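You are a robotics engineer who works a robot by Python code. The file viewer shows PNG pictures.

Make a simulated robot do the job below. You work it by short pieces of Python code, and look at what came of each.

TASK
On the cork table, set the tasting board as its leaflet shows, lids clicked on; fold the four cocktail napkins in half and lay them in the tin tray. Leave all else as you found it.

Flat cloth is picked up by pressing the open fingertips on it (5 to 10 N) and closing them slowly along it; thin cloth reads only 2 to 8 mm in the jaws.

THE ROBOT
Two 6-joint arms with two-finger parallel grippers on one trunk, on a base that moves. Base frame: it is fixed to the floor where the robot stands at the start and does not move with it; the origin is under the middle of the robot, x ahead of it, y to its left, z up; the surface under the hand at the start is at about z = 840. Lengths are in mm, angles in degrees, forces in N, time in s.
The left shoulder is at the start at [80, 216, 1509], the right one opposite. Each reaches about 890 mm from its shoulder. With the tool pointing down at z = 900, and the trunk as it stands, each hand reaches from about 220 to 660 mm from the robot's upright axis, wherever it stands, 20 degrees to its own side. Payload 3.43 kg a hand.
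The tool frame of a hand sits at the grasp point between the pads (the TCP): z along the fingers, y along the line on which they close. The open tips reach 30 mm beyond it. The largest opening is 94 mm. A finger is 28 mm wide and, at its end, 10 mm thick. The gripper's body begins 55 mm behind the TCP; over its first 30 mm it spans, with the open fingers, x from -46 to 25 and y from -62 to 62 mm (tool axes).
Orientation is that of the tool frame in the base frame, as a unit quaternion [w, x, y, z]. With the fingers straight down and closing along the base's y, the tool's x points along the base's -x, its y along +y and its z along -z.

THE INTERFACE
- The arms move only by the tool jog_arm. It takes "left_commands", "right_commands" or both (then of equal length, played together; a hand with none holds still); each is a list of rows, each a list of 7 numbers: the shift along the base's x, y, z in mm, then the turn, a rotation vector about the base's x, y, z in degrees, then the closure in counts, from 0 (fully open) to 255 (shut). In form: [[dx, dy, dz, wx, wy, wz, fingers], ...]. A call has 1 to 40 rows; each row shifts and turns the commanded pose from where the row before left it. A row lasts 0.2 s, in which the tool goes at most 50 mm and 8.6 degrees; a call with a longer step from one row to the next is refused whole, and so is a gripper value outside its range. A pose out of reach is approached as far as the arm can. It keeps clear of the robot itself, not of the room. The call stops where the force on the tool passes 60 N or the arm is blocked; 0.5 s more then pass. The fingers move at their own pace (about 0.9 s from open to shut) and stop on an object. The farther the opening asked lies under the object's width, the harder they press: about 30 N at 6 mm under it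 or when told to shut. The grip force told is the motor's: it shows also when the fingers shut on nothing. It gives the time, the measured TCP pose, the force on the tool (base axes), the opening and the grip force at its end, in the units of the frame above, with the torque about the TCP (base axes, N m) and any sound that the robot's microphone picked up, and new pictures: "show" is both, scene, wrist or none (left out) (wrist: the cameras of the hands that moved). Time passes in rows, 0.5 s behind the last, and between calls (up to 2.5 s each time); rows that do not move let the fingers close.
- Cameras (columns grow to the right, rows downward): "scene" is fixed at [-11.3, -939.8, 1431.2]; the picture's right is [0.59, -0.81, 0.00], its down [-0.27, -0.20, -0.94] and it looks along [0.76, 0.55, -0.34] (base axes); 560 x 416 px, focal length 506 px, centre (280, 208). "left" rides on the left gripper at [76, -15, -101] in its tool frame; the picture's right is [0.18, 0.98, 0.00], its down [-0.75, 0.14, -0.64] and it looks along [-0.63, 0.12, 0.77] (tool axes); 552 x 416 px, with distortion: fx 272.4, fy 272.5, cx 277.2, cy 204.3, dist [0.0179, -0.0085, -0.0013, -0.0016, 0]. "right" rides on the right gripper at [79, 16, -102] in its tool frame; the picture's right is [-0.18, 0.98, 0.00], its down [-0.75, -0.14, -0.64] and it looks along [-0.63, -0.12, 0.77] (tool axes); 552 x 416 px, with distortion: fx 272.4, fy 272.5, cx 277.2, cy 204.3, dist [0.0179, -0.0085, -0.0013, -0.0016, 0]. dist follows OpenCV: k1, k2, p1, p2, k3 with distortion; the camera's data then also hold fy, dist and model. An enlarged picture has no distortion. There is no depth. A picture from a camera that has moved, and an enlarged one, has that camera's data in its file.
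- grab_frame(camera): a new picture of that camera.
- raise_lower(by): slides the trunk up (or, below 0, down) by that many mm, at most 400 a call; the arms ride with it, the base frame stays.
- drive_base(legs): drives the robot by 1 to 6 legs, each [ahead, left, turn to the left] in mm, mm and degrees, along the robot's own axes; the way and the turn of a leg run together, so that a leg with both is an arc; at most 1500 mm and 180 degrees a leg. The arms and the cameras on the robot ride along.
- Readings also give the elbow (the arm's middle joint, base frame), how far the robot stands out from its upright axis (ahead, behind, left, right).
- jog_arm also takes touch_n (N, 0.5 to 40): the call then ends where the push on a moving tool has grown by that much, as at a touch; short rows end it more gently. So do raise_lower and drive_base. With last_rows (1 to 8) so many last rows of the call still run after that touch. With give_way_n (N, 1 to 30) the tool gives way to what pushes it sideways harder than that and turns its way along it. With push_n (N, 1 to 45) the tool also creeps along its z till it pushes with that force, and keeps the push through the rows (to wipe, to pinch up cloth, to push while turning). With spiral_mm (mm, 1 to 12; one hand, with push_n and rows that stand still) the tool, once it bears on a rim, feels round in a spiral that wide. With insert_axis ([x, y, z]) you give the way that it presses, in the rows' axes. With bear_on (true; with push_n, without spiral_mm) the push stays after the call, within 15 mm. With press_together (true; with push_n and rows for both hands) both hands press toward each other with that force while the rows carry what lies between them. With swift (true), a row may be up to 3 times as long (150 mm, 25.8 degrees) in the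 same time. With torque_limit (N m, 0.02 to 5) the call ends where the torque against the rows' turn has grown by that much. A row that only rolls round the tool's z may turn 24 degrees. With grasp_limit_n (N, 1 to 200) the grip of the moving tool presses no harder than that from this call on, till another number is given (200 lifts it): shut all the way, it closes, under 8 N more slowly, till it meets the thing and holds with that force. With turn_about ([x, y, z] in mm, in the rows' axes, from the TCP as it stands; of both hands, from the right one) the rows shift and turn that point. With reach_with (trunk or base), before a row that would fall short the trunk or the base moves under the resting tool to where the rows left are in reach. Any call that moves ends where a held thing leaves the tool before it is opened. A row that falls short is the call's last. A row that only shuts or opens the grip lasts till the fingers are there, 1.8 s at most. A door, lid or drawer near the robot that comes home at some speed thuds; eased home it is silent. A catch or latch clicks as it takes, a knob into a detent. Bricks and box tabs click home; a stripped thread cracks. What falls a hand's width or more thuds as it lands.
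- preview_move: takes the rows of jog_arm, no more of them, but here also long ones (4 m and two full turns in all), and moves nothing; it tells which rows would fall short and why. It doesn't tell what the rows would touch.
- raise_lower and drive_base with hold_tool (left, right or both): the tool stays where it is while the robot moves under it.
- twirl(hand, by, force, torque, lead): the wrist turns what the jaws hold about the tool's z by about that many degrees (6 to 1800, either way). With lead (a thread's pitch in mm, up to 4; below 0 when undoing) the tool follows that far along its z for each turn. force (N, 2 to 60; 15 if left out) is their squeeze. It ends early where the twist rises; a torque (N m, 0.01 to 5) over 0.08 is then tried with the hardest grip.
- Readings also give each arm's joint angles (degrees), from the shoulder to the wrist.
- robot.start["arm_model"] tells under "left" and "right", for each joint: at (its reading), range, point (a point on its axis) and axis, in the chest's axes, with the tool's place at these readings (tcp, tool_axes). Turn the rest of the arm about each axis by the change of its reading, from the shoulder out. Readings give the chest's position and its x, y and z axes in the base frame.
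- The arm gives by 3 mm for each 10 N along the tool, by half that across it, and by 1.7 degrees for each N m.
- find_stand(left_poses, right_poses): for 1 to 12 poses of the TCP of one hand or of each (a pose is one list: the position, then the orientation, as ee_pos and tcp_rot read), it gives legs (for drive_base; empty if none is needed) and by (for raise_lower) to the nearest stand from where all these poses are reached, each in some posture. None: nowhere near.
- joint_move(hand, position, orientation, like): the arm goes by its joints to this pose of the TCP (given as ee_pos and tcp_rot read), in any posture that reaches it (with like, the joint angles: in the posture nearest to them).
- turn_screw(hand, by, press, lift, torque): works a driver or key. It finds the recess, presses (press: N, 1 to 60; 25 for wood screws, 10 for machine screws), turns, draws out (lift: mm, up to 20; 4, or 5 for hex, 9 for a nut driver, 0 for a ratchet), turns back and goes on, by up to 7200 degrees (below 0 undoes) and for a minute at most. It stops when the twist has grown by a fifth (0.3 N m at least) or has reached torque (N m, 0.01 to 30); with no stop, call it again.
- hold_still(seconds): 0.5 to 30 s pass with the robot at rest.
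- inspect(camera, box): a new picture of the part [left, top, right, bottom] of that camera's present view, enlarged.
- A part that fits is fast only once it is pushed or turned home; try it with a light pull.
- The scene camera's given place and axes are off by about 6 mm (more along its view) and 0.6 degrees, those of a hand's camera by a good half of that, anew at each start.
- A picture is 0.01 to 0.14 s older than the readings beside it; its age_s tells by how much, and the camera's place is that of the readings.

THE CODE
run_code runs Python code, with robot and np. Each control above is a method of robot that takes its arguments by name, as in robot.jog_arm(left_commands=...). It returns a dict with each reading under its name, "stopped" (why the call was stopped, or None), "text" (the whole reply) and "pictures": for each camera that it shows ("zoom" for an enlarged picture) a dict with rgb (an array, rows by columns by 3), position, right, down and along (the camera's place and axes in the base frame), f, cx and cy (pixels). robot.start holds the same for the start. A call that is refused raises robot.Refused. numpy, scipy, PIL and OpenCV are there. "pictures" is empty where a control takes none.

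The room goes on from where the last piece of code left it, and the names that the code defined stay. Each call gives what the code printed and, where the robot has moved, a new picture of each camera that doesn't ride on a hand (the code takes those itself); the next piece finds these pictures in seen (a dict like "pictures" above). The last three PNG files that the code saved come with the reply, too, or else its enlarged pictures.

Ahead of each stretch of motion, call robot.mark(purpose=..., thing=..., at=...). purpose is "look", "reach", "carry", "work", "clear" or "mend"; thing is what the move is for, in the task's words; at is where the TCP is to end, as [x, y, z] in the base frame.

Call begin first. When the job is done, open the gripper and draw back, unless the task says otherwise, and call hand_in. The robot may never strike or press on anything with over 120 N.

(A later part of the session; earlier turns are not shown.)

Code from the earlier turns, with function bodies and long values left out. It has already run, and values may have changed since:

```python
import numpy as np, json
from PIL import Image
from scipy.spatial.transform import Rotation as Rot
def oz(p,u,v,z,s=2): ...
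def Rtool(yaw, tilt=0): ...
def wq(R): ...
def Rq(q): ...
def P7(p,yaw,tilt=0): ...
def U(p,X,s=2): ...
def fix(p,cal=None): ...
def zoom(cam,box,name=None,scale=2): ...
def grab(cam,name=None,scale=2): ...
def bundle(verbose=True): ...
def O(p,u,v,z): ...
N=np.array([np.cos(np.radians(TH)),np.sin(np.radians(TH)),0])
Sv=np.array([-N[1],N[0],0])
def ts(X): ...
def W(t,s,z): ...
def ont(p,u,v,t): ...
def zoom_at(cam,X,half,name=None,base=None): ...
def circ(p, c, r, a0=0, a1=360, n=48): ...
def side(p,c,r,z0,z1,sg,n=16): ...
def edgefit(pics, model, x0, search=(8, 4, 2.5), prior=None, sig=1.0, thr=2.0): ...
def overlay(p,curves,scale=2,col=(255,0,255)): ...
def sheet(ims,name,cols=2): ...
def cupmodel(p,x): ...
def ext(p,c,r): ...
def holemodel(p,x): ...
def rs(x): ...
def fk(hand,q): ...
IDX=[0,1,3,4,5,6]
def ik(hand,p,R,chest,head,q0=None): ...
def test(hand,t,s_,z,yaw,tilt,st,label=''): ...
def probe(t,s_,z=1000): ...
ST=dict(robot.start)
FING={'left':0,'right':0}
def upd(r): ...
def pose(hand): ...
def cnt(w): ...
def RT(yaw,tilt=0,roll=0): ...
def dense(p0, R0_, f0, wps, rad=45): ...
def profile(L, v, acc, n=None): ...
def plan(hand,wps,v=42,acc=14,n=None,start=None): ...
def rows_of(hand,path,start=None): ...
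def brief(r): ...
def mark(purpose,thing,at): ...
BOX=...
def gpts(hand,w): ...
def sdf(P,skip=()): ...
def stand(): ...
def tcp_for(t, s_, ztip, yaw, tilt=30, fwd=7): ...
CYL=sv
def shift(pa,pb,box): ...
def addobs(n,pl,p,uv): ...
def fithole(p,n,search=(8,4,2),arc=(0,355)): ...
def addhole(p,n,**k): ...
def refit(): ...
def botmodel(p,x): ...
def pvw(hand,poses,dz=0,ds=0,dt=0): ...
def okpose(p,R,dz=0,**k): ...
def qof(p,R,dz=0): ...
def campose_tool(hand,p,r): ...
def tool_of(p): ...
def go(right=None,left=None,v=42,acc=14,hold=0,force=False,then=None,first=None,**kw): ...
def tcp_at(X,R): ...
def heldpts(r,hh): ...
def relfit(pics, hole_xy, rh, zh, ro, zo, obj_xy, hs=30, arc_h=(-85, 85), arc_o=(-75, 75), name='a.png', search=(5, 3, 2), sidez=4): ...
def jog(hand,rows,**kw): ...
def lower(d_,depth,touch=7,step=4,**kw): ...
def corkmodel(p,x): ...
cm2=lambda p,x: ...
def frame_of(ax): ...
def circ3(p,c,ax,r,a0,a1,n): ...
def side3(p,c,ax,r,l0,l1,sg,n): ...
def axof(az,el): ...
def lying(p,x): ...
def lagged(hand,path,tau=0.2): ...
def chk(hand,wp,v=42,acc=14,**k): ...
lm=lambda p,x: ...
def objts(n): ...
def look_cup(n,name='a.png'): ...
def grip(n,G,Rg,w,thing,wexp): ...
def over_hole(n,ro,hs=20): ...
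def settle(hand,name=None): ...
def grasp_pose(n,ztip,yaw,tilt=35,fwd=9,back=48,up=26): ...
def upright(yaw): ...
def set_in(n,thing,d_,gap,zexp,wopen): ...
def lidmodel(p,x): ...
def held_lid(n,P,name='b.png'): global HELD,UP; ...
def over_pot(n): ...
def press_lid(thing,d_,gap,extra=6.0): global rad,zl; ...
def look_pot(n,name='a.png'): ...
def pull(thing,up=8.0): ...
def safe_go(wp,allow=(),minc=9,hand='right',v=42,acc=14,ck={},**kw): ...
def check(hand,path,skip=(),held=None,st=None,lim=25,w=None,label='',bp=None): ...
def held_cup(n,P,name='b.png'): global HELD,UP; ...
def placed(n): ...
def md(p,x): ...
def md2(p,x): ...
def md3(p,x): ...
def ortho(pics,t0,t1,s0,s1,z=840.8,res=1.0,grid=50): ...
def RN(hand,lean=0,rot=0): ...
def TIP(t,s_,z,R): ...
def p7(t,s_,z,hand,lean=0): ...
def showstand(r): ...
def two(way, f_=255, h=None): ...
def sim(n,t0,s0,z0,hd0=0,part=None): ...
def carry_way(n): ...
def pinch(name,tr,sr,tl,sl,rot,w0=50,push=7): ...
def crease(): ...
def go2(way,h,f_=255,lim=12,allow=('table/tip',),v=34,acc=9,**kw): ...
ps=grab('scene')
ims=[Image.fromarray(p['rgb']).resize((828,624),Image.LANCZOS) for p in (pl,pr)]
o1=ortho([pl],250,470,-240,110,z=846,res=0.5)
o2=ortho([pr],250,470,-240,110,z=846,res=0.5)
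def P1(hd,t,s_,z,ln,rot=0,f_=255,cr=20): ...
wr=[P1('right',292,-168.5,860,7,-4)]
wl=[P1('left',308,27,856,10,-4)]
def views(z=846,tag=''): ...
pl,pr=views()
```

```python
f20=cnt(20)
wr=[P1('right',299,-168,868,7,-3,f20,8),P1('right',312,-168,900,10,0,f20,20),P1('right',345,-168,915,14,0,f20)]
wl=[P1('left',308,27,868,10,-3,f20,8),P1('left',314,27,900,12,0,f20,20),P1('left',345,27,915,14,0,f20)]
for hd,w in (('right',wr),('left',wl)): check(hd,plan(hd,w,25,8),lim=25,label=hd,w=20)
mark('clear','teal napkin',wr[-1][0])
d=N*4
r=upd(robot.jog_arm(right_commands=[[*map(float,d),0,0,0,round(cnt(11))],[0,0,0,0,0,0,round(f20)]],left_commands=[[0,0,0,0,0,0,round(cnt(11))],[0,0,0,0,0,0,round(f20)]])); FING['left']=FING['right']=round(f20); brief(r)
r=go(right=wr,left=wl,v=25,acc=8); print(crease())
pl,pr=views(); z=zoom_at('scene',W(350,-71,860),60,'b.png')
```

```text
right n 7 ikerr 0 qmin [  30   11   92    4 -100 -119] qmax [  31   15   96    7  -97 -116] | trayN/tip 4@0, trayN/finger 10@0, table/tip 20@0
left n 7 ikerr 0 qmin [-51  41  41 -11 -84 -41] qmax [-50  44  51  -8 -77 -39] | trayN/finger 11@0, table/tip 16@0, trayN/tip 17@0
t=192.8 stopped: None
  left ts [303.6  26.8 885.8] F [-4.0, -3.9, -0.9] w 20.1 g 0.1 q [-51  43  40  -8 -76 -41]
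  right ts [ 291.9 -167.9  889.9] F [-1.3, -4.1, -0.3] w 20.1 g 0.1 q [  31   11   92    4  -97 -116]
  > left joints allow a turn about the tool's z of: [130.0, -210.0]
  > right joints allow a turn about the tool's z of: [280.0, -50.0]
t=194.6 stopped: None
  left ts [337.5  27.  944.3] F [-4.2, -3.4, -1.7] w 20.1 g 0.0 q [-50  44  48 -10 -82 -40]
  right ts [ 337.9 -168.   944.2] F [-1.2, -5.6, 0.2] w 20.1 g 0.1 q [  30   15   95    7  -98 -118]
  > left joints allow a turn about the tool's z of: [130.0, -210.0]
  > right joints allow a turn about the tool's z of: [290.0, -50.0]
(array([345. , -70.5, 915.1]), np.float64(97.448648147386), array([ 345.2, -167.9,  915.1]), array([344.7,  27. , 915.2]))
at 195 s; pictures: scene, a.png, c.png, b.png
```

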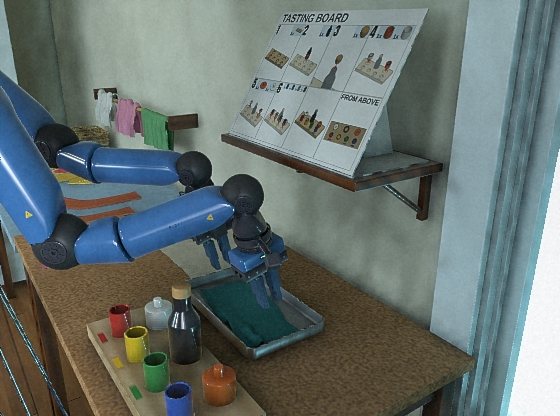

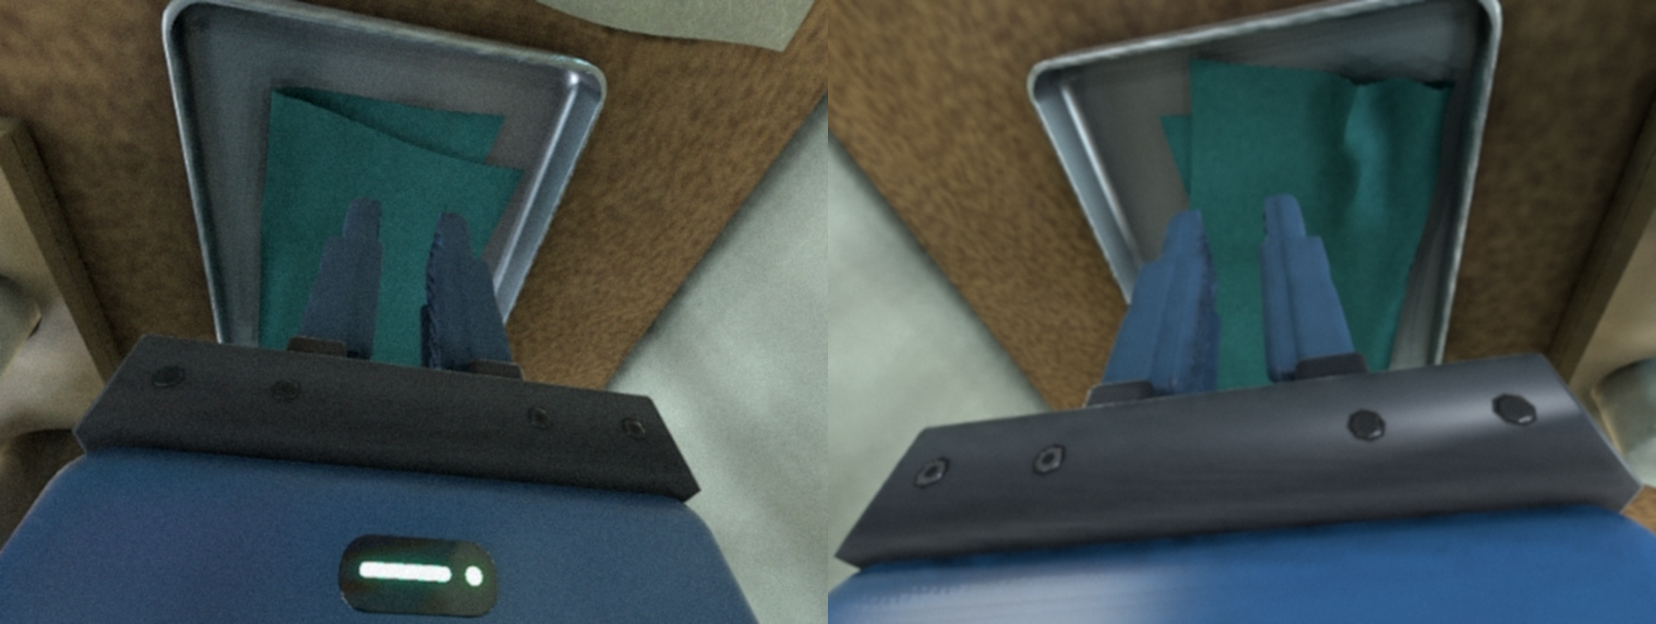

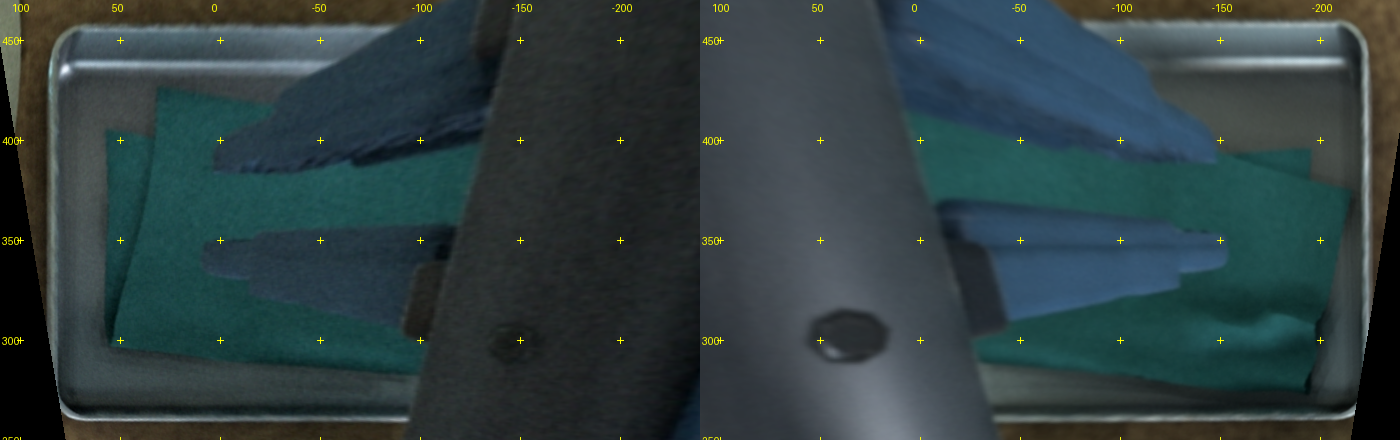

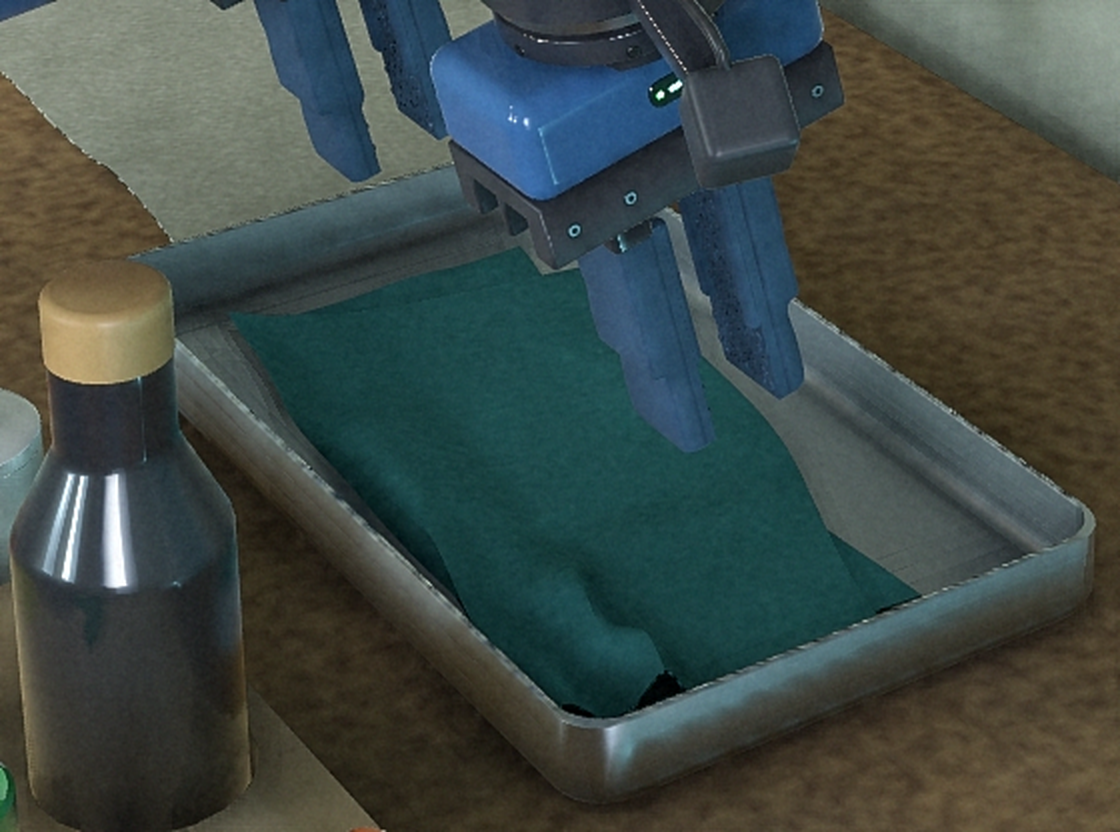

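```python
A=np.array([427,31.]);B=np.array([376,-215.]);A2=np.array([406,57.]);B2=np.array([395,-194.])
def rigid(A,B,A2,B2):
    ang=lambda v: np.degrees(np.arctan2(-v[0],v[1]))
    th=ang(A2-B2)-ang(A-B); c,c2=(A+B)/2,(A2+B2)/2
    def T(p,k=1):
        a=np.radians(th*k); M=np.array([[np.cos(a),-np.sin(a)],[np.sin(a),np.cos(a)]]); return c+(c2-c)*k+M@(np.array(p)-c)
    return th,T
th,T=rigid(A,B,A2,B2); print(th,T(A),T(B))
pL=np.array([366,19.]); pR=np.array([354,-184.]); print(T(pL),T(pR))
wl=[P1('left',364,19,885,2,-6,cnt(55),20),P1('left',*pL,849,0,-6,cnt(55))]
wr=[P1('right',353,-183,885,2,-6,cnt(20),20),P1('right',*pR,849,0,-6,cnt(20))]
for hd,w in (('right',wr),('left',wl)): check(hd,plan(hd,w,25,8),lim=30,label=hd)
wl2=wl+[P1('left',*T(pL),845,0,-6+th,cnt(55))]; wr2=wr+[P1('right',*T(pR),845,0,-6+th,cnt(20))]
for hd,w in (('right',wr2),('left',wl2)): check(hd,plan(hd,w,25,8),lim=30,label=hd)
n=14
print(robot.preview_move(right_commands=rows_of('right',plan('right',wr2,25,8,n)),left_commands=rows_of('left',plan('left',wl2,25,8,n)))['text'])
```

```text
9.203107571235806 [406.  57.] [ 395. -194.]
[347.7  35.4] [ 368.3 -166.9]
right n 8 ikerr 0 qmin [  28   15   69    0 -100 -117] qmax [  30   25   94    7  -94 -111] | table/tip 9@7, trayR/finger 19@7, trayR/tip 20@7, table/finger 29@7
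left n 8 ikerr 35 qmin [-50  44  12 -10 -82 -51] qmax [-45  60  46   0 -63 -40] | table/tip 9@7, table/finger 29@7, trayF/finger 29@7
right n 10 ikerr 0 qmin [  25   15   67    0 -100 -118] qmax [  30   26   94    7  -93 -111] | table/tip 5@9, trayR/tip 21@5, trayR/finger 22@5, table/finger 25@9
left n 10 ikerr 31 qmin [-50  44  12 -10 -82 -51] qmax [-45  60  46   0 -64 -40] | table/tip 5@9, table/finger 25@9, trayL/finger 26@9, trayL/tip 27@9
left hand would fall short: row 6, 7, 8, 9 (row 6: the arm is stretched; short by 8.0 mm and 3.0 degrees; the last pose is in reach with the trunk moved by -100.0 mm; with reach_with the robot looks for a place from which the rows are in reach)
at 195 s; pictures: scene
```

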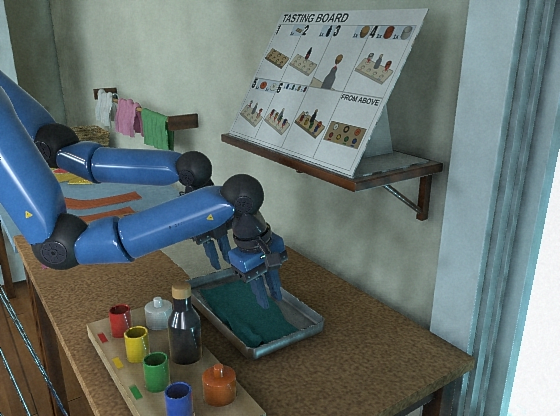

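```python
print(stand())
def P2(hd,t,s_,z,ln,rot=0,f_=255,cr=20,side=0):
    R=RN(hd,ln,rot); ax=R.apply([0,1,0]); ax=ax*np.sign(ax@N)
    R=Rot.from_rotvec(ax*np.radians(side))*R
    return (TIP(t,s_,z,R),R,f_,cr)
ch,hd_=stand()
for dz in (0,-40,-55,-70):
    for side in (0,-5,-10,-15):
        p,R,_,_=P2('left',*pL,845,0,-6,0,20,side)
        q,er,pts=ik('left',p,R,ch+[0,0,dz],hd_,ST['left_joint angles'])
        print(dz,side,'tool z along s %.2f'%(R.apply([0,0,1])@Sv),'err %.0f'%er,q[IDX].round())
```

```text
(array([ 328.5,  162.5, 1408.7]), -19.177831593568254)
0 0 tool z along s 0.00 err 36 [-45.  57.  12.   0. -62. -51.]
0 -5 tool z along s -0.09 err 29 [-44.  56.  12.   4. -60. -54.]
0 -10 tool z along s -0.17 err 22 [-42.  56.  12.   9. -59. -58.]
0 -15 tool z along s -0.26 err 16 [-41.  55.  12.  14. -57. -62.]
-40 0 tool z along s 0.00 err 23 [-45.  60.  12.   0. -68. -51.]
-40 -5 tool z along s -0.09 err 15 [-44.  59.  12.   4. -66. -54.]
-40 -10 tool z along s -0.17 err 8 [-42.  59.  12.   9. -64. -57.]
-40 -15 tool z along s -0.26 err 1 [-41.  58.  12.  14. -63. -61.]
-55 0 tool z along s 0.00 err 19 [-45.  61.  12.   0. -70. -51.]
-55 -5 tool z along s -0.09 err 11 [-44.  61.  12.   4. -68. -54.]
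-55 -10 tool z along s -0.17 err 3 [-42.  60.  12.   9. -67. -57.]
-55 -15 tool z along s -0.26 err 0 [-41.  53.  26.  13. -71. -59.]
-70 0 tool z along s 0.00 err 14 [-45.  62.  12.   0. -72. -51.]
-70 -5 tool z along s -0.09 err 6 [-44.  62.  12.   4. -70. -54.]
-70 -10 tool z along s -0.17 err 0 [-42.  58.  21.   8. -73. -56.]
-70 -15 tool z along s -0.26 err 0 [-41.  51.  33.  13. -76. -58.]
at 195 s; pictures: none, as the robot has not moved
```

```python
for tt in (328,335):
  for ln in (0,3,5,8,11):
    p,R,_,_=P2('left',tt,25,845,ln,-6,0,20,0)
    q,er,pts=ik('left',p,R,ch,hd_,ST['left_joint angles'])
    print(tt,ln,'err %.0f'%er,q[IDX].round())
```

```text
328 0 err 16 [-47.  56.  12.   0. -65. -49.]
328 3 err 10 [-48.  56.  12.  -2. -64. -47.]
328 5 err 7 [-49.  56.  12.  -4. -63. -46.]
328 8 err 2 [-49.  55.  12.  -7. -62. -44.]
328 11 err 0 [-50.  50.  23.  -9. -66. -43.]
335 0 err 19 [-47.  56.  12.   0. -65. -50.]
335 3 err 14 [-47.  56.  12.  -2. -64. -48.]
335 5 err 10 [-48.  56.  12.  -4. -63. -47.]
335 8 err 5 [-49.  55.  12.  -7. -62. -45.]
335 11 err 1 [-50.  55.  12. -10. -61. -42.]
at 195 s; pictures: none, as the robot has not moved
```

```python
pL=np.array([340,24.]); pR=np.array([364,-184.]); rot0=-6
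wl=[P1('left',*pL,851,14,rot0,250)]
wr=[P1('right',361,-181,885,5,rot0,250,20),P1('right',*pR,850,2,rot0,250)]
for hd,w in (('right',wr),('left',wl)): check(hd,plan(hd,w,25,8),lim=30,label=hd)
mark('reach','teal napkin',wr[-1][0])
r=go(right=wr,left=wl,v=20,acc=8)
def slide_rows(T,th,P0,k0,k1,n,f_=250):
    out={}
    for hd,p in P0.items():
        rows=[]
        for a_,b_ in zip(np.linspace(k0,k1,n+1)[:-1],np.linspace(k0,k1,n+1)[1:]):
            d=T(p,b_)-T(p,a_); v=N*d[0]+Sv*d[1]
            rows.append([*map(float,v),0,0,float(th*(b_-a_)),f_])
        out[hd]=rows
    return out
P0={'left':pL,'right':pR}
rw=slide_rows(T,th,P0,0,0.5,4)
still=[[0,0,0,0,0,0,250]]*4
mark('work','teal napkin',TIP(*T(pR,.5),846,wr[-1][1]))
r=upd(robot.jog_arm(left_commands=still+rw['left'],right_commands=still+rw['right'],push_n=4)); brief(r); print(crease())
pl,pr=views(); z=zoom_at('scene',W(350,-71,860),60,'b.png')
```

```text
right n 8 ikerr 0 qmin [  28   15   69    1  -98 -117] qmax [  30   25   94    7  -93 -111] | table/tip 10@7, trayR/finger 20@7, trayR/tip 21@7, table/finger 29@7
left n 6 ikerr 0 qmin [-50  44  25 -12 -82 -42] qmax [-50  49  47 -11 -66 -40] | table/tip 8@5, table/finger 26@5
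t=197.3 stopped: None
  left ts [332.9  23.8 880.2] F [-4.9, -2.8, -1.8] w 3.1 g 0.0 q [-50  49  26 -11 -66 -42]
  right ts [ 363.2 -184.   879.5] F [-1.6, -5.3, -0.1] w 2.4 g 0.1 q [  28   26   69    1  -93 -111]
  > left joints allow a turn about the tool's z of: [130.0, -210.0]
  > right joints allow a turn about the tool's z of: [280.0, -60.0]
t=199.5 stopped: None
  left ts [325.   29.5 877.4] F [-2.6, -4.6, 5.6] w 2.7 g 0.0 q [-51  46  31 -12 -69 -38]
  right ts [ 369.6 -174.1  876.2] F [-2.0, -5.7, 1.9] w 2.0 g 0.0 q [  26   26   68    1  -92 -114]
  > left joints allow a turn about the tool's z of: [130.0, -210.0]
  > right joints allow a turn about the tool's z of: [280.0, -50.0]
(array([351.5, -72.1, 847.3]), np.float64(103.79124107096513), array([ 370.6, -174.2,  846.2]), array([332.4,  29.9, 848.3]))
at 200 s; pictures: scene, a.png, c.png, b.png
```

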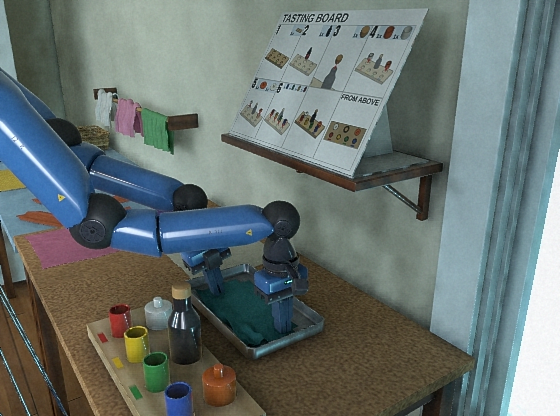

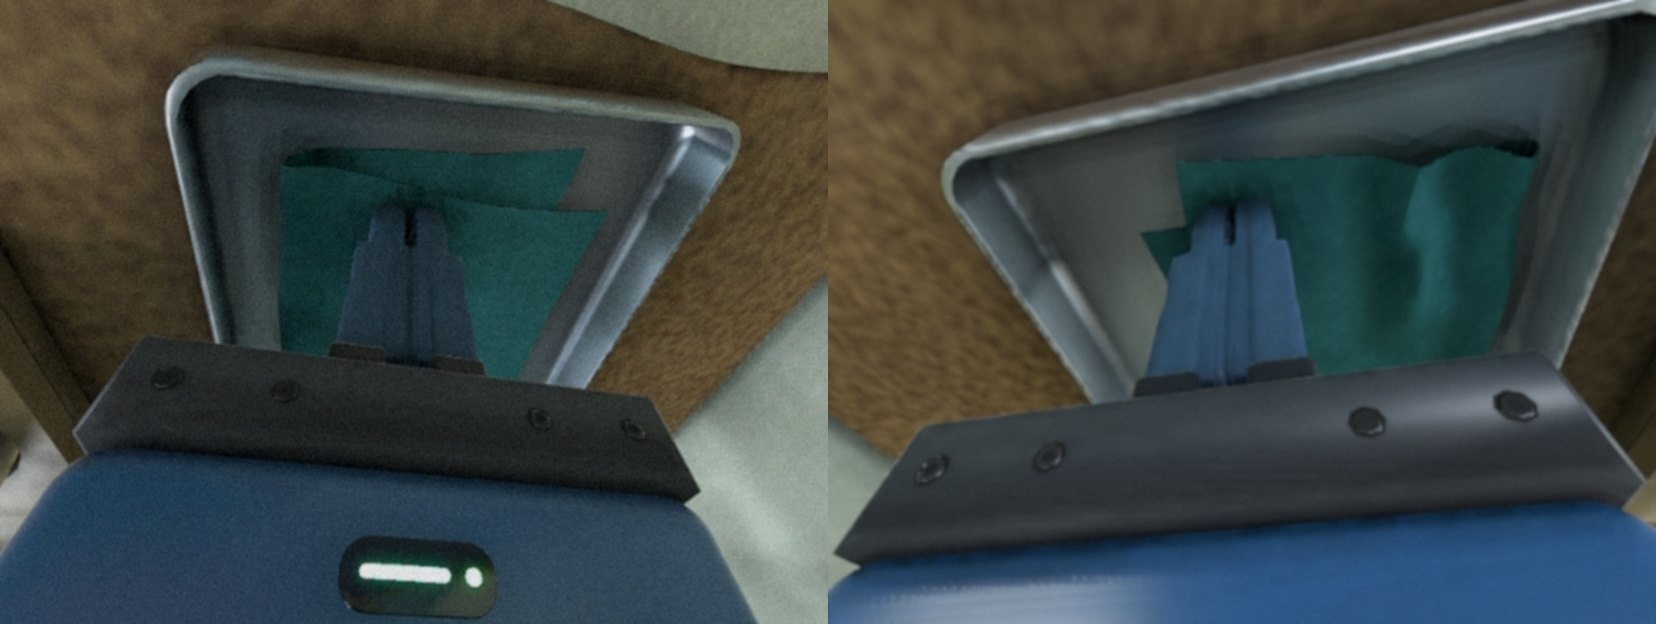

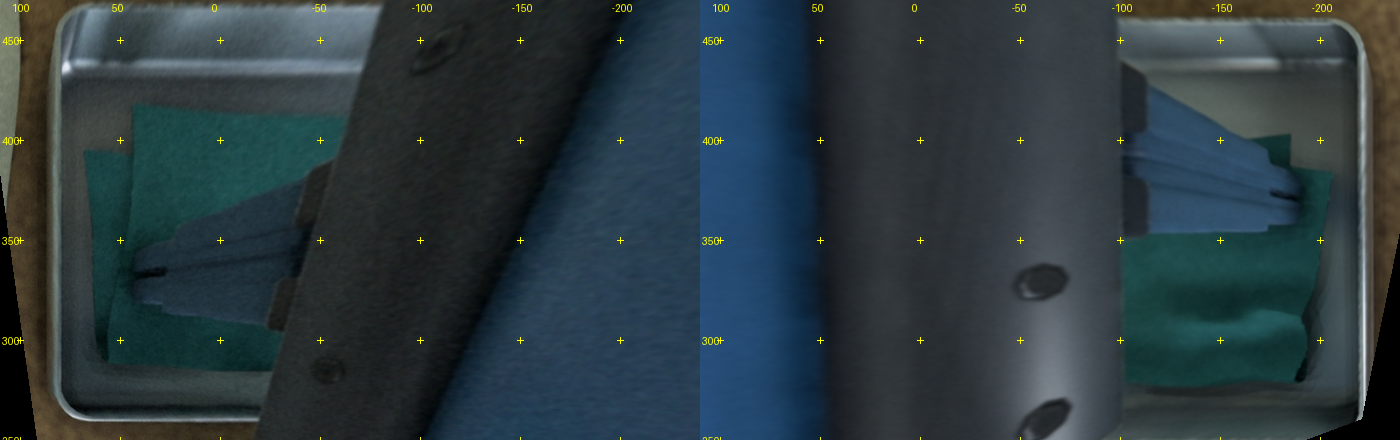

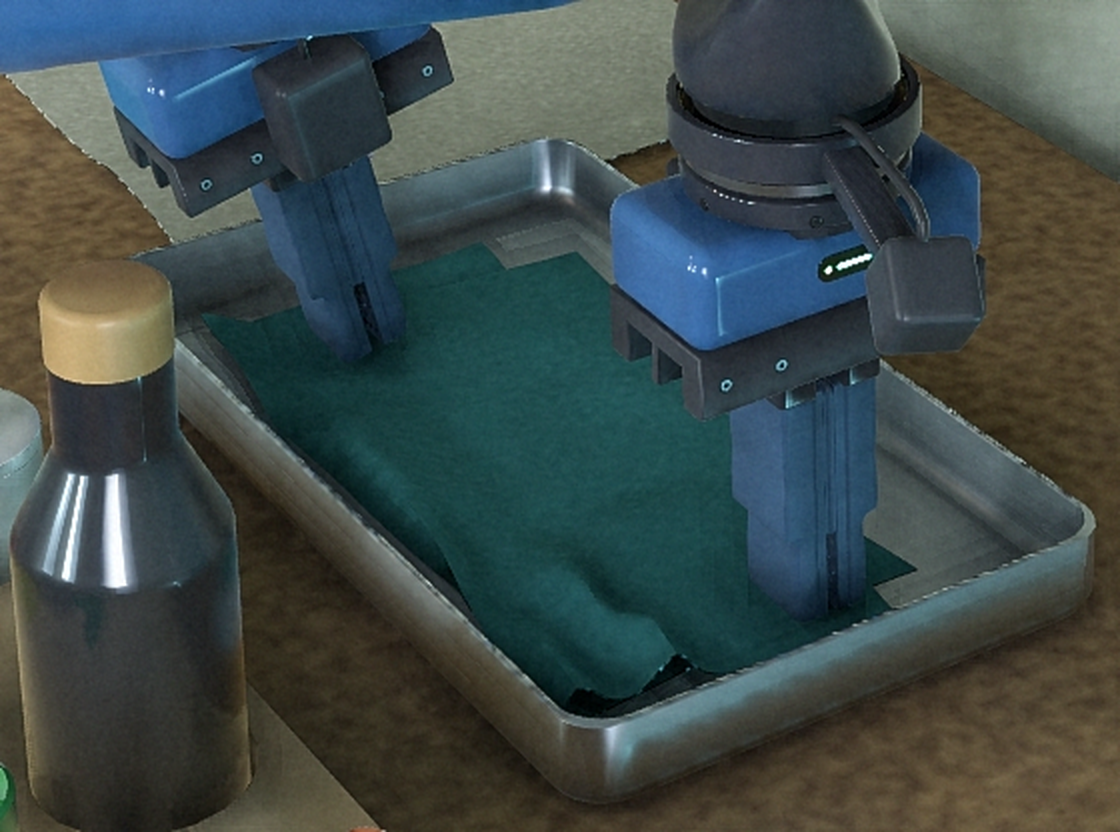

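```python
sheet([ortho([pl],360,440,-40,90,z=844.5,res=0.2,grid=10),ortho([pr],350,430,-225,-95,z=844.5,res=0.2,grid=10)],'c.png')
def PE(hd,te,s_,ze,ln,rot=0,f_=250,cr=20):
    # te,ze: near edge of the shut tips
    a=np.radians(ln); return P1(hd,te+11*np.cos(a)*np.cos(np.radians(rot)),s_+11*np.cos(a)*np.sin(np.radians(rot)),ze+11*np.sin(a),ln,rot,f_,cr)
for ln in (30,34,38,42):
    p,R,_,_=PE('left',411,25,843,ln,-3)
    q,er,pts=ik('left',p,R,ch,hd_,ST['left_joint angles']); print(ln,'err %.0f'%er,q[IDX].round())
G,lab=gpts('left',2); print(G[np.array(lab)=='tip'].min(0),G[np.array(lab)=='tip'].max(0))
z=zoom_at('scene',W(370,-174,860),14,'b.png')
```

```text
30 err 17 [-49.  53.  12. -29. -46. -29.]
34 err 14 [-50.  52.  12. -35. -45. -23.]
38 err 11 [-51.  51.  12. -41. -44. -18.]
42 err 10 [-52.  50.  12. -48. -43. -12.]
[-14. -11.  10.] [14. 11. 30.]
at 200 s; pictures: c.png, b.png
```

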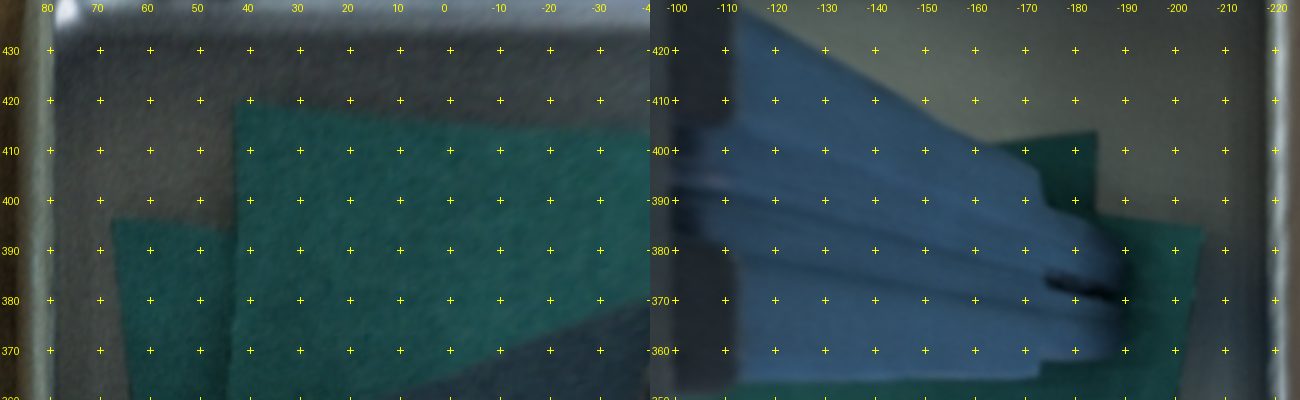

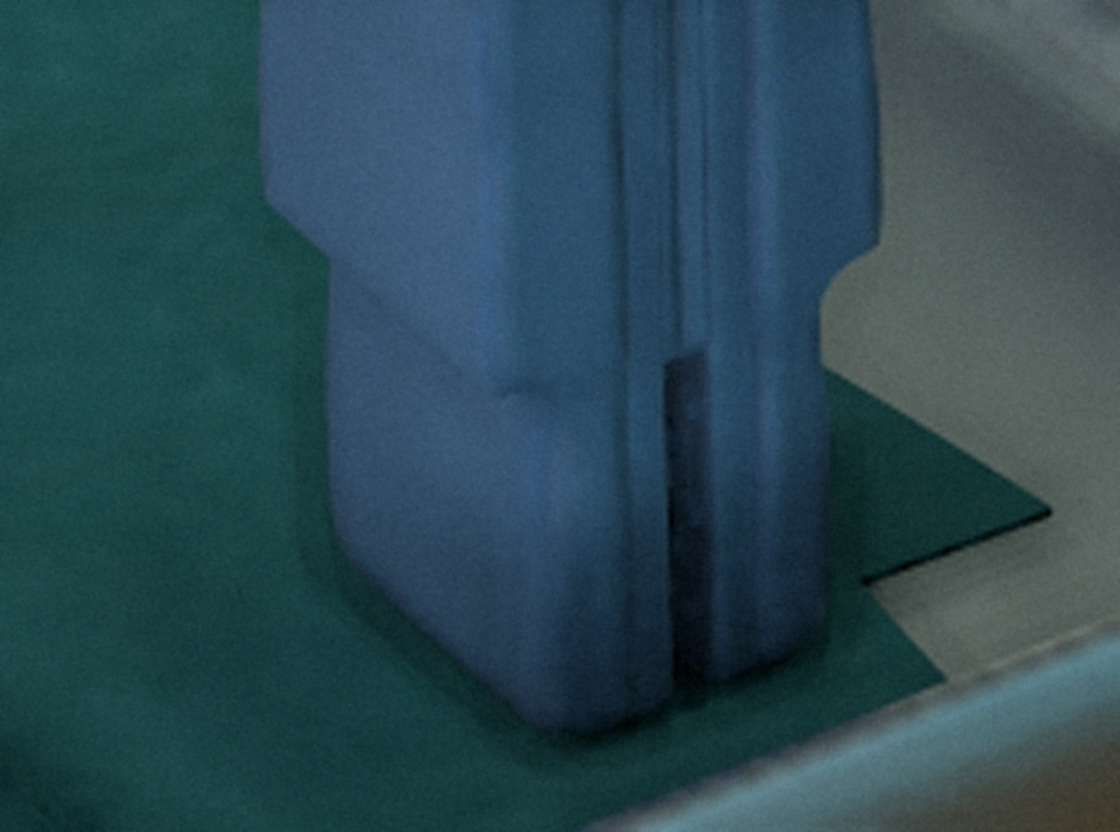

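```python
def PC(hd,te,s_,ze,ln,phi=0,f_=250,cr=20,e=8.5):
    R=Rot.from_euler('z',phi,degrees=True)*RN(hd,ln,0); y=R.apply([0,1,0]); y=y*np.sign(y@N)
    return (W(te,s_,ze)+y*e-R.apply([0,0,30]),R,f_,cr)
wl=[PC('left',335,29,866,18,-5,cr=12),PC('left',400,27,866,32,-22,cr=12),PC('left',411,27,848,35,-26)]
wr=[PC('right',365,-174,864,4,0,cr=10),PC('right',395,-173,864,13,0,cr=10),PC('right',398.5,-173,848,15,0)]
for hd,w in (('right',wr),('left',wl)): check(hd,plan(hd,w,20,8),lim=30,label=hd)
wl2=wl+[PC('left',400,51,843,35,-20)]
check('left',plan('left',wl2,20,8),lim=30,label='drag')
n=12
print(robot.preview_move(right_commands=rows_of('right',plan('right',wr,25,8,n)),left_commands=rows_of('left',plan('left',wl2,25,8,n)))['text'])
```

```text
right n 7 ikerr 0 qmin [  26   23   69    1  -93 -117] qmax [  27   26   73    7  -81 -115] | table/tip 7@6, trayF/finger 23@6, trayF/tip 23@6, table/finger 25@6
left n 12 ikerr 0 qmin [-51  39  32 -16 -71 -63] qmax [-45  45  44 -12 -44 -38] | table/tip 7@11, trayF/tip 9@11, trayF/finger 18@11, trayL/body 18@11, table/finger 20@11, trayL/finger 26@11
drag n 14 ikerr 0 qmin [-51  34  32 -19 -71 -63] qmax [-45  45  46 -12 -46 -38] | table/tip 2@13, trayL/finger 5@13, trayL/tip 9@13, trayF/tip 11@10, trayL/body 13@13, table/finger 15@13, trayF/finger 20@10
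every row is in reach
at 200 s; pictures: scene
```

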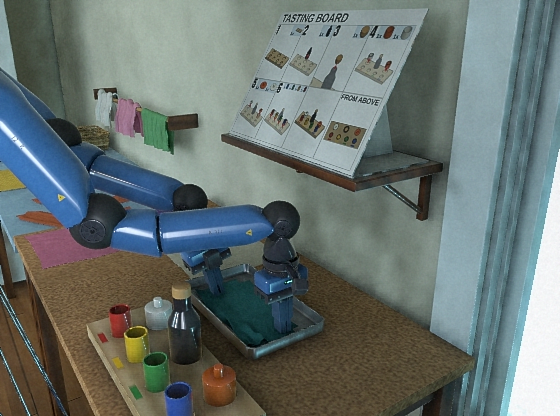

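```python
wl=[PC('left',335,28,866,18,-5,cr=12),PC('left',399,18,866,31,-21,cr=12),PC('left',409.5,17,847.5,34,-25)]
check('left',plan('left',wl+[PC('left',399,41,843,34,-18)],20,8),lim=20,label='drag')
mark('mend','teal napkin',wl[-1][0])
r=go(right=wr,left=wl,v=22,acc=8)
pl,pr=views(z=844.5); z=zoom_at('scene',W(398,-174,855),14,'b.png')
```

```text
drag n 14 ikerr 0 qmin [-51  37  32 -21 -71 -59] qmax [-46  45  42 -12 -45 -38] | table/tip 2@13, trayF/tip 13@10, trayL/body 15@13, trayL/finger 15@13, table/finger 15@13, trayL/tip 20@13
t=202.2 stopped: None
  left ts [400.9  21.5 876.7] F [-5.4, -3.4, 2.8] w 2.7 g 0.0 q [-46  44  30 -18 -43 -59]
  right ts [ 398.6 -173.3  877.5] F [-1.7, -5.4, 1.0] w 2.0 g 0.2 q [  27   23   71    7  -81 -117]
  > left joints allow a turn about the tool's z of: [110.0, -230.0]
  > right joints allow a turn about the tool's z of: [290.0, -50.0]
at 202 s; pictures: scene, a.png, c.png, b.png
```

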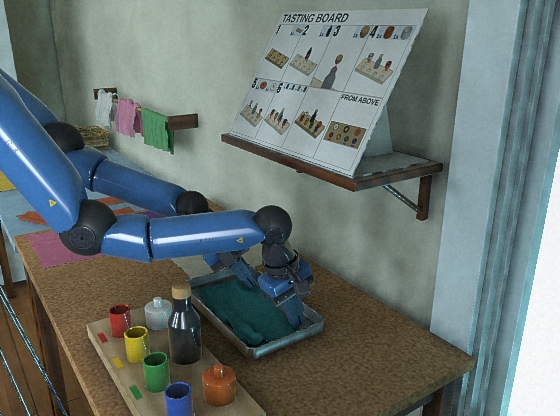

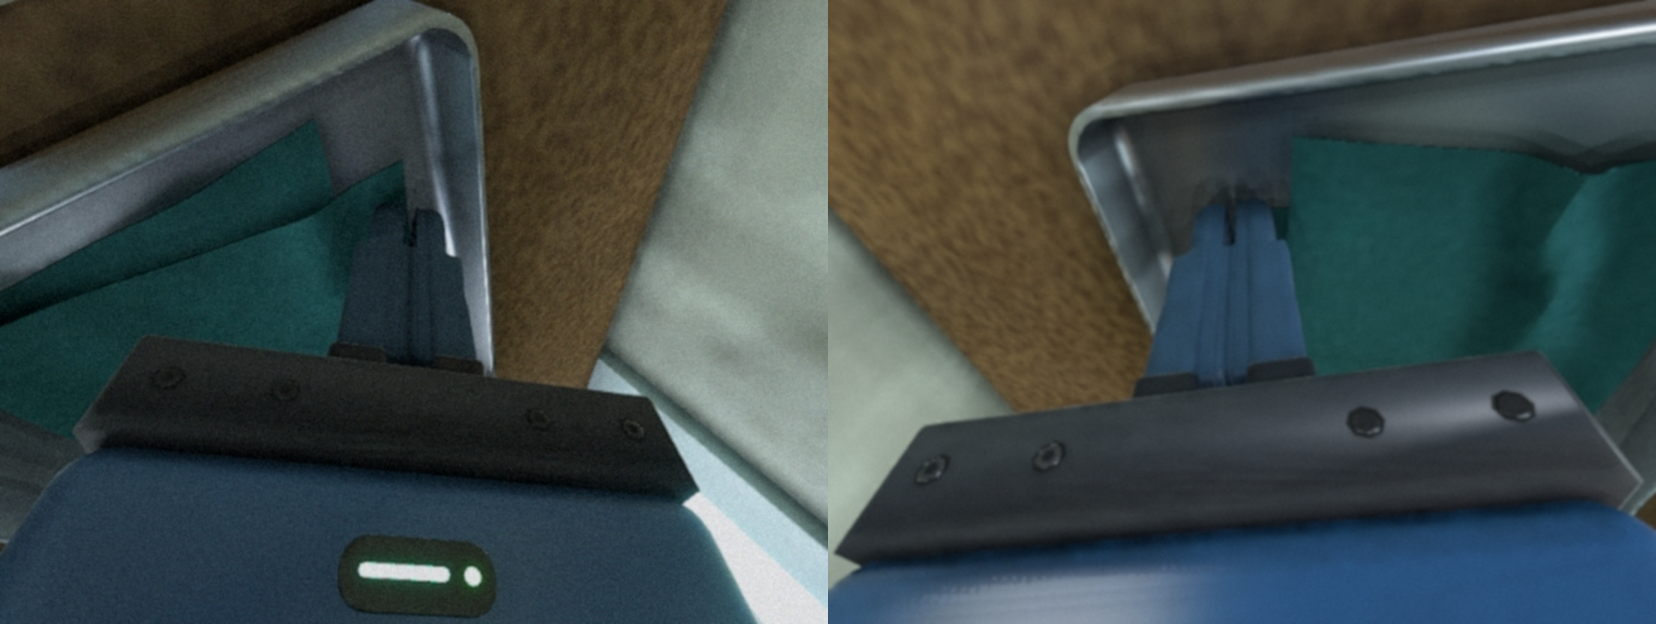

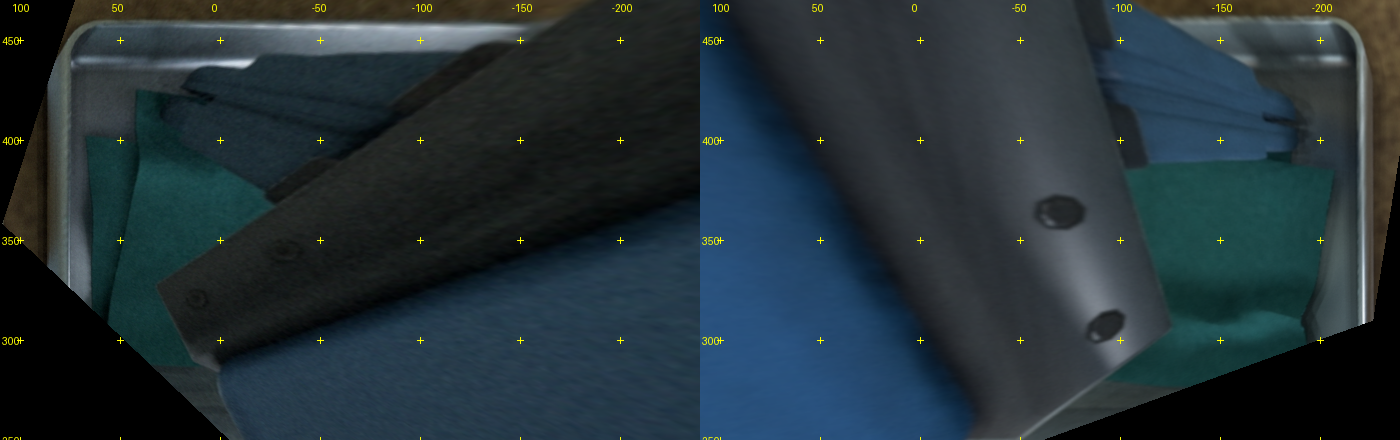

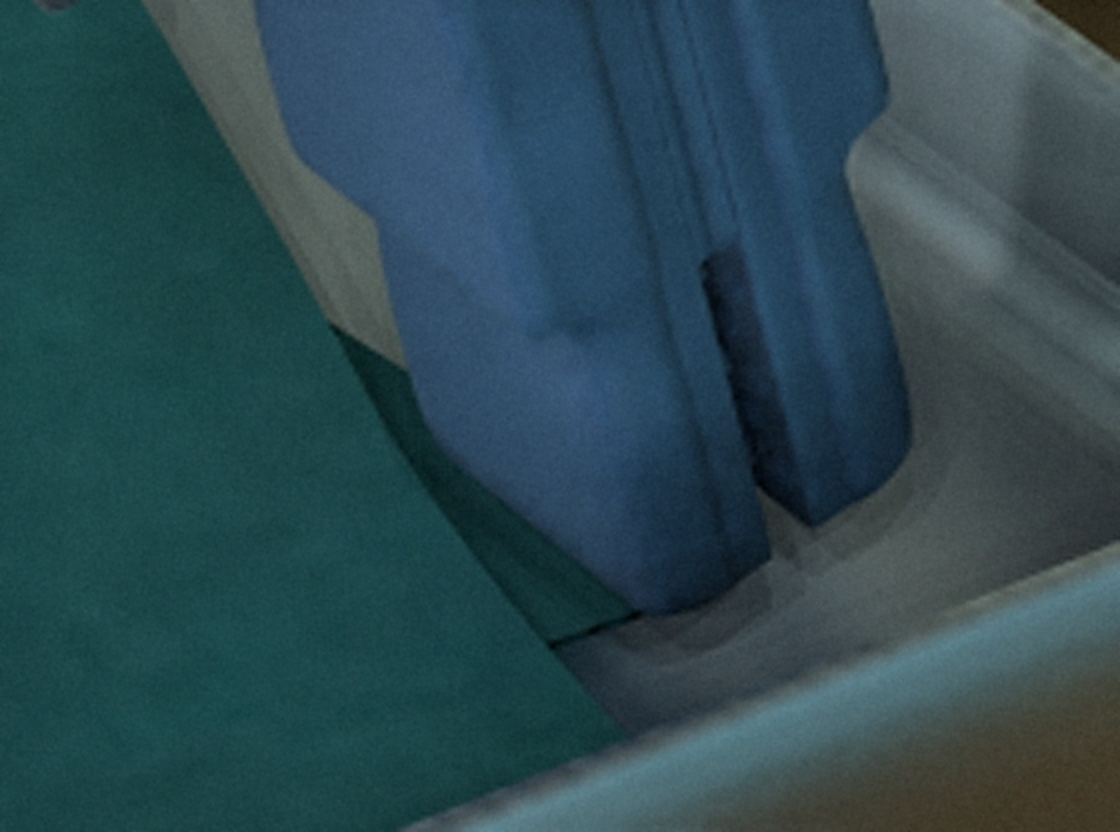

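```python
def drow(dt,ds,dth=0,f_=250): 
    v=N*dt+Sv*ds; return [*map(float,v),0,0,float(dth),f_]
still=[drow(0,0)]*4
lw=still+[drow(-1.8,4,1.2)]*4
mark('mend','teal napkin',pose('left')[0]+N*-7+Sv*16)
r=upd(robot.jog_arm(left_commands=lw,right_commands=[drow(0,0)]*len(lw),push_n=4)); brief(r); print(crease())
pl,pr=views(z=845.5); z=zoom_at('scene',W(350,-71,860),60,'b.png')
```

```text
t=204.2 stopped: None
  left ts [395.5  35.9 876.4] F [-5.1, -6.5, 5.3] w 2.0 g 0.1 q [-47  39  38 -20 -48 -54]
  right ts [ 399.6 -173.7  877.3] F [-0.7, -4.1, 3.3] w 1.7 g 0.1 q [  27   23   71    7  -80 -117]
  > left joints allow a turn about the tool's z of: [110.0, -220.0]
  > right joints allow a turn about the tool's z of: [290.0, -50.0]
(array([409.4, -71.8, 850. ]), np.float64(101.97122798262092), array([ 407.4, -173.7,  848.3]), array([411.4,  30.2, 851.6]))
at 204 s; pictures: scene, a.png, c.png, b.png
```

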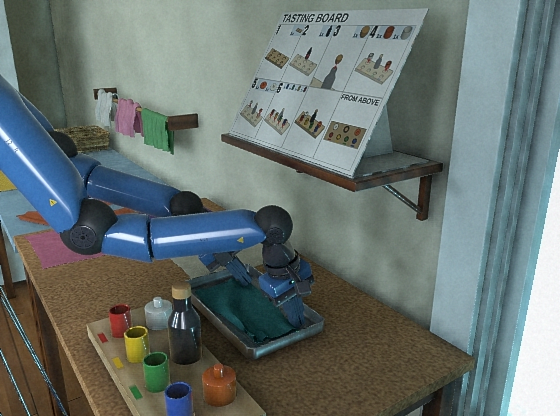

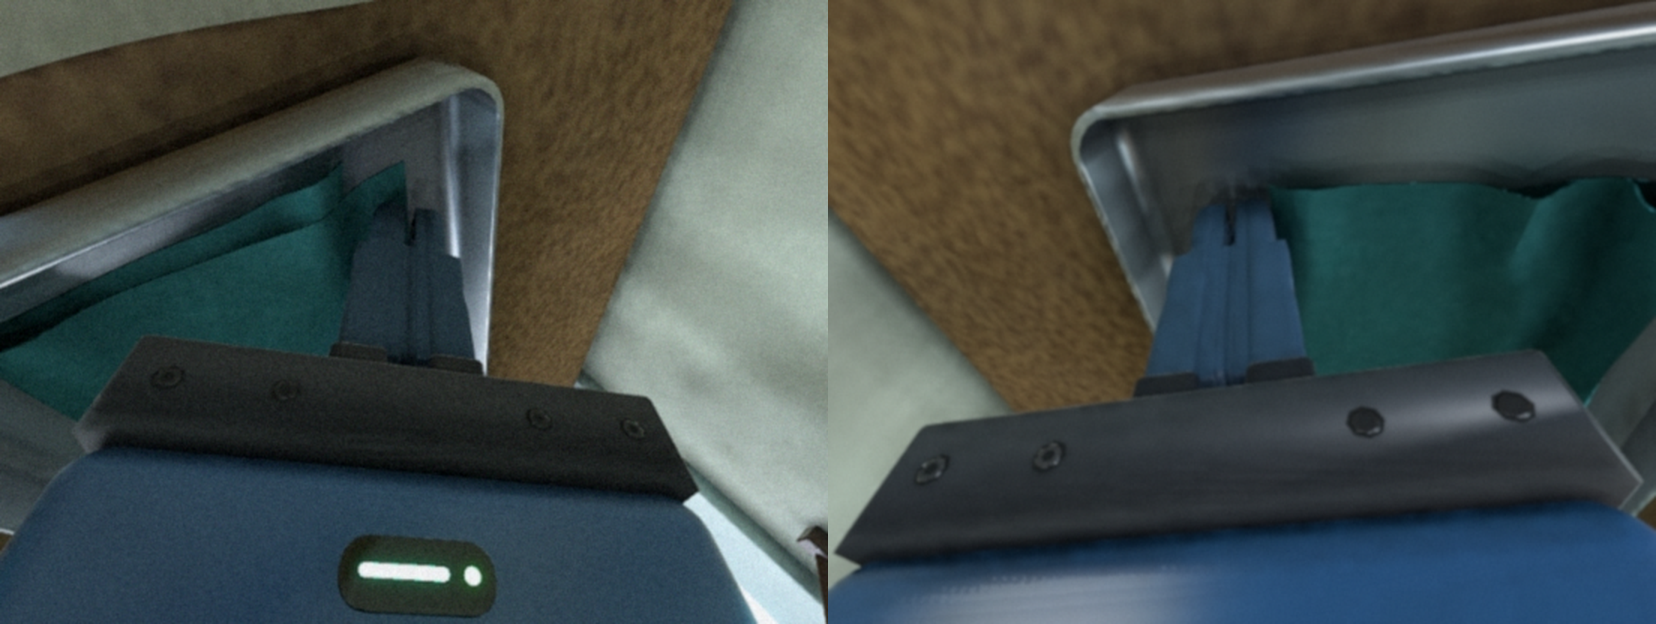

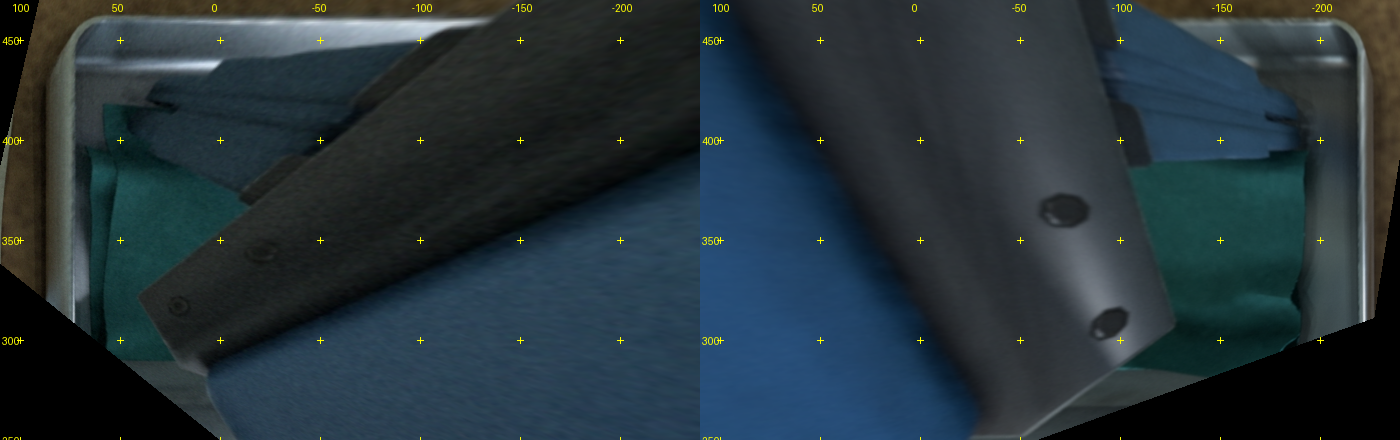

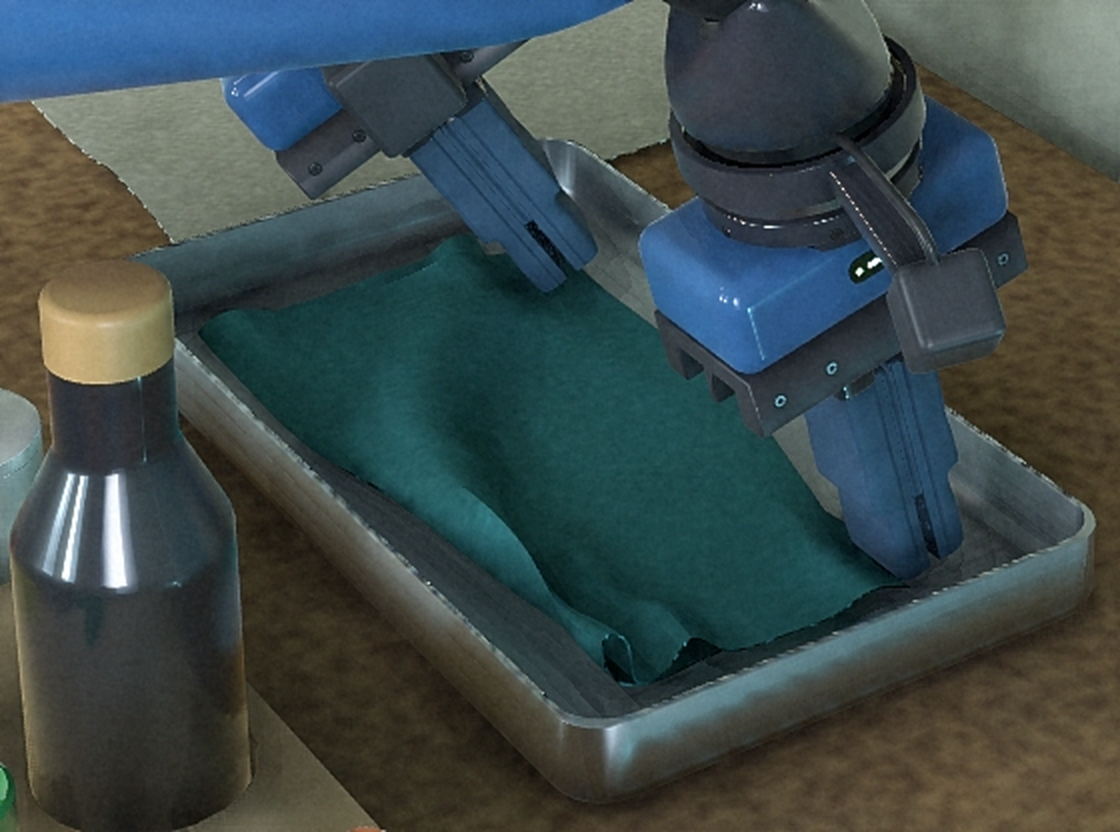

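```python
wl=[PC('left',402,33,870,33,-19,cr=12),P1('left',385,40,930,22,0,200)]
wr=[PC('right',398,-173.5,870,15,0,cr=12),P1('right',385,-160,930,18,0,200)]
for hd,w in (('right',wr),('left',wl)): check(hd,plan(hd,w,25,8),lim=20,label=hd)
mark('clear','teal napkin',wr[-1][0])
r=go(right=wr,left=wl,v=25,acc=8)
pl,pr=views(z=846); z=zoom_at('scene',W(350,-71,860),60,'b.png')
```

```text
right n 7 ikerr 0 qmin [  27   18   71    7  -94 -117] qmax [  27   23   92    8  -81 -115] | table/tip 9@0
left n 10 ikerr 0 qmin [-48  38  39 -20 -78 -55] qmax [-47  43  50 -16 -48 -41] | table/tip 9@0, trayF/tip 16@0
t=207.5 stopped: None
  left ts [372.6  42.2 952.5] F [-4.3, -4.3, -1.6] w 19.7 g 0.0 q [-48  42  50 -16 -78 -41]
  right ts [ 376.3 -160.2  955.8] F [-0.7, -4.9, -2.9] w 20.1 g 0.1 q [  27   18   92    8  -94 -115]
  > left joints allow a turn about the tool's z of: [130.0, -210.0]
  > right joints allow a turn about the tool's z of: [280.0, -50.0]
at 208 s; pictures: scene, a.png, c.png, b.png
```

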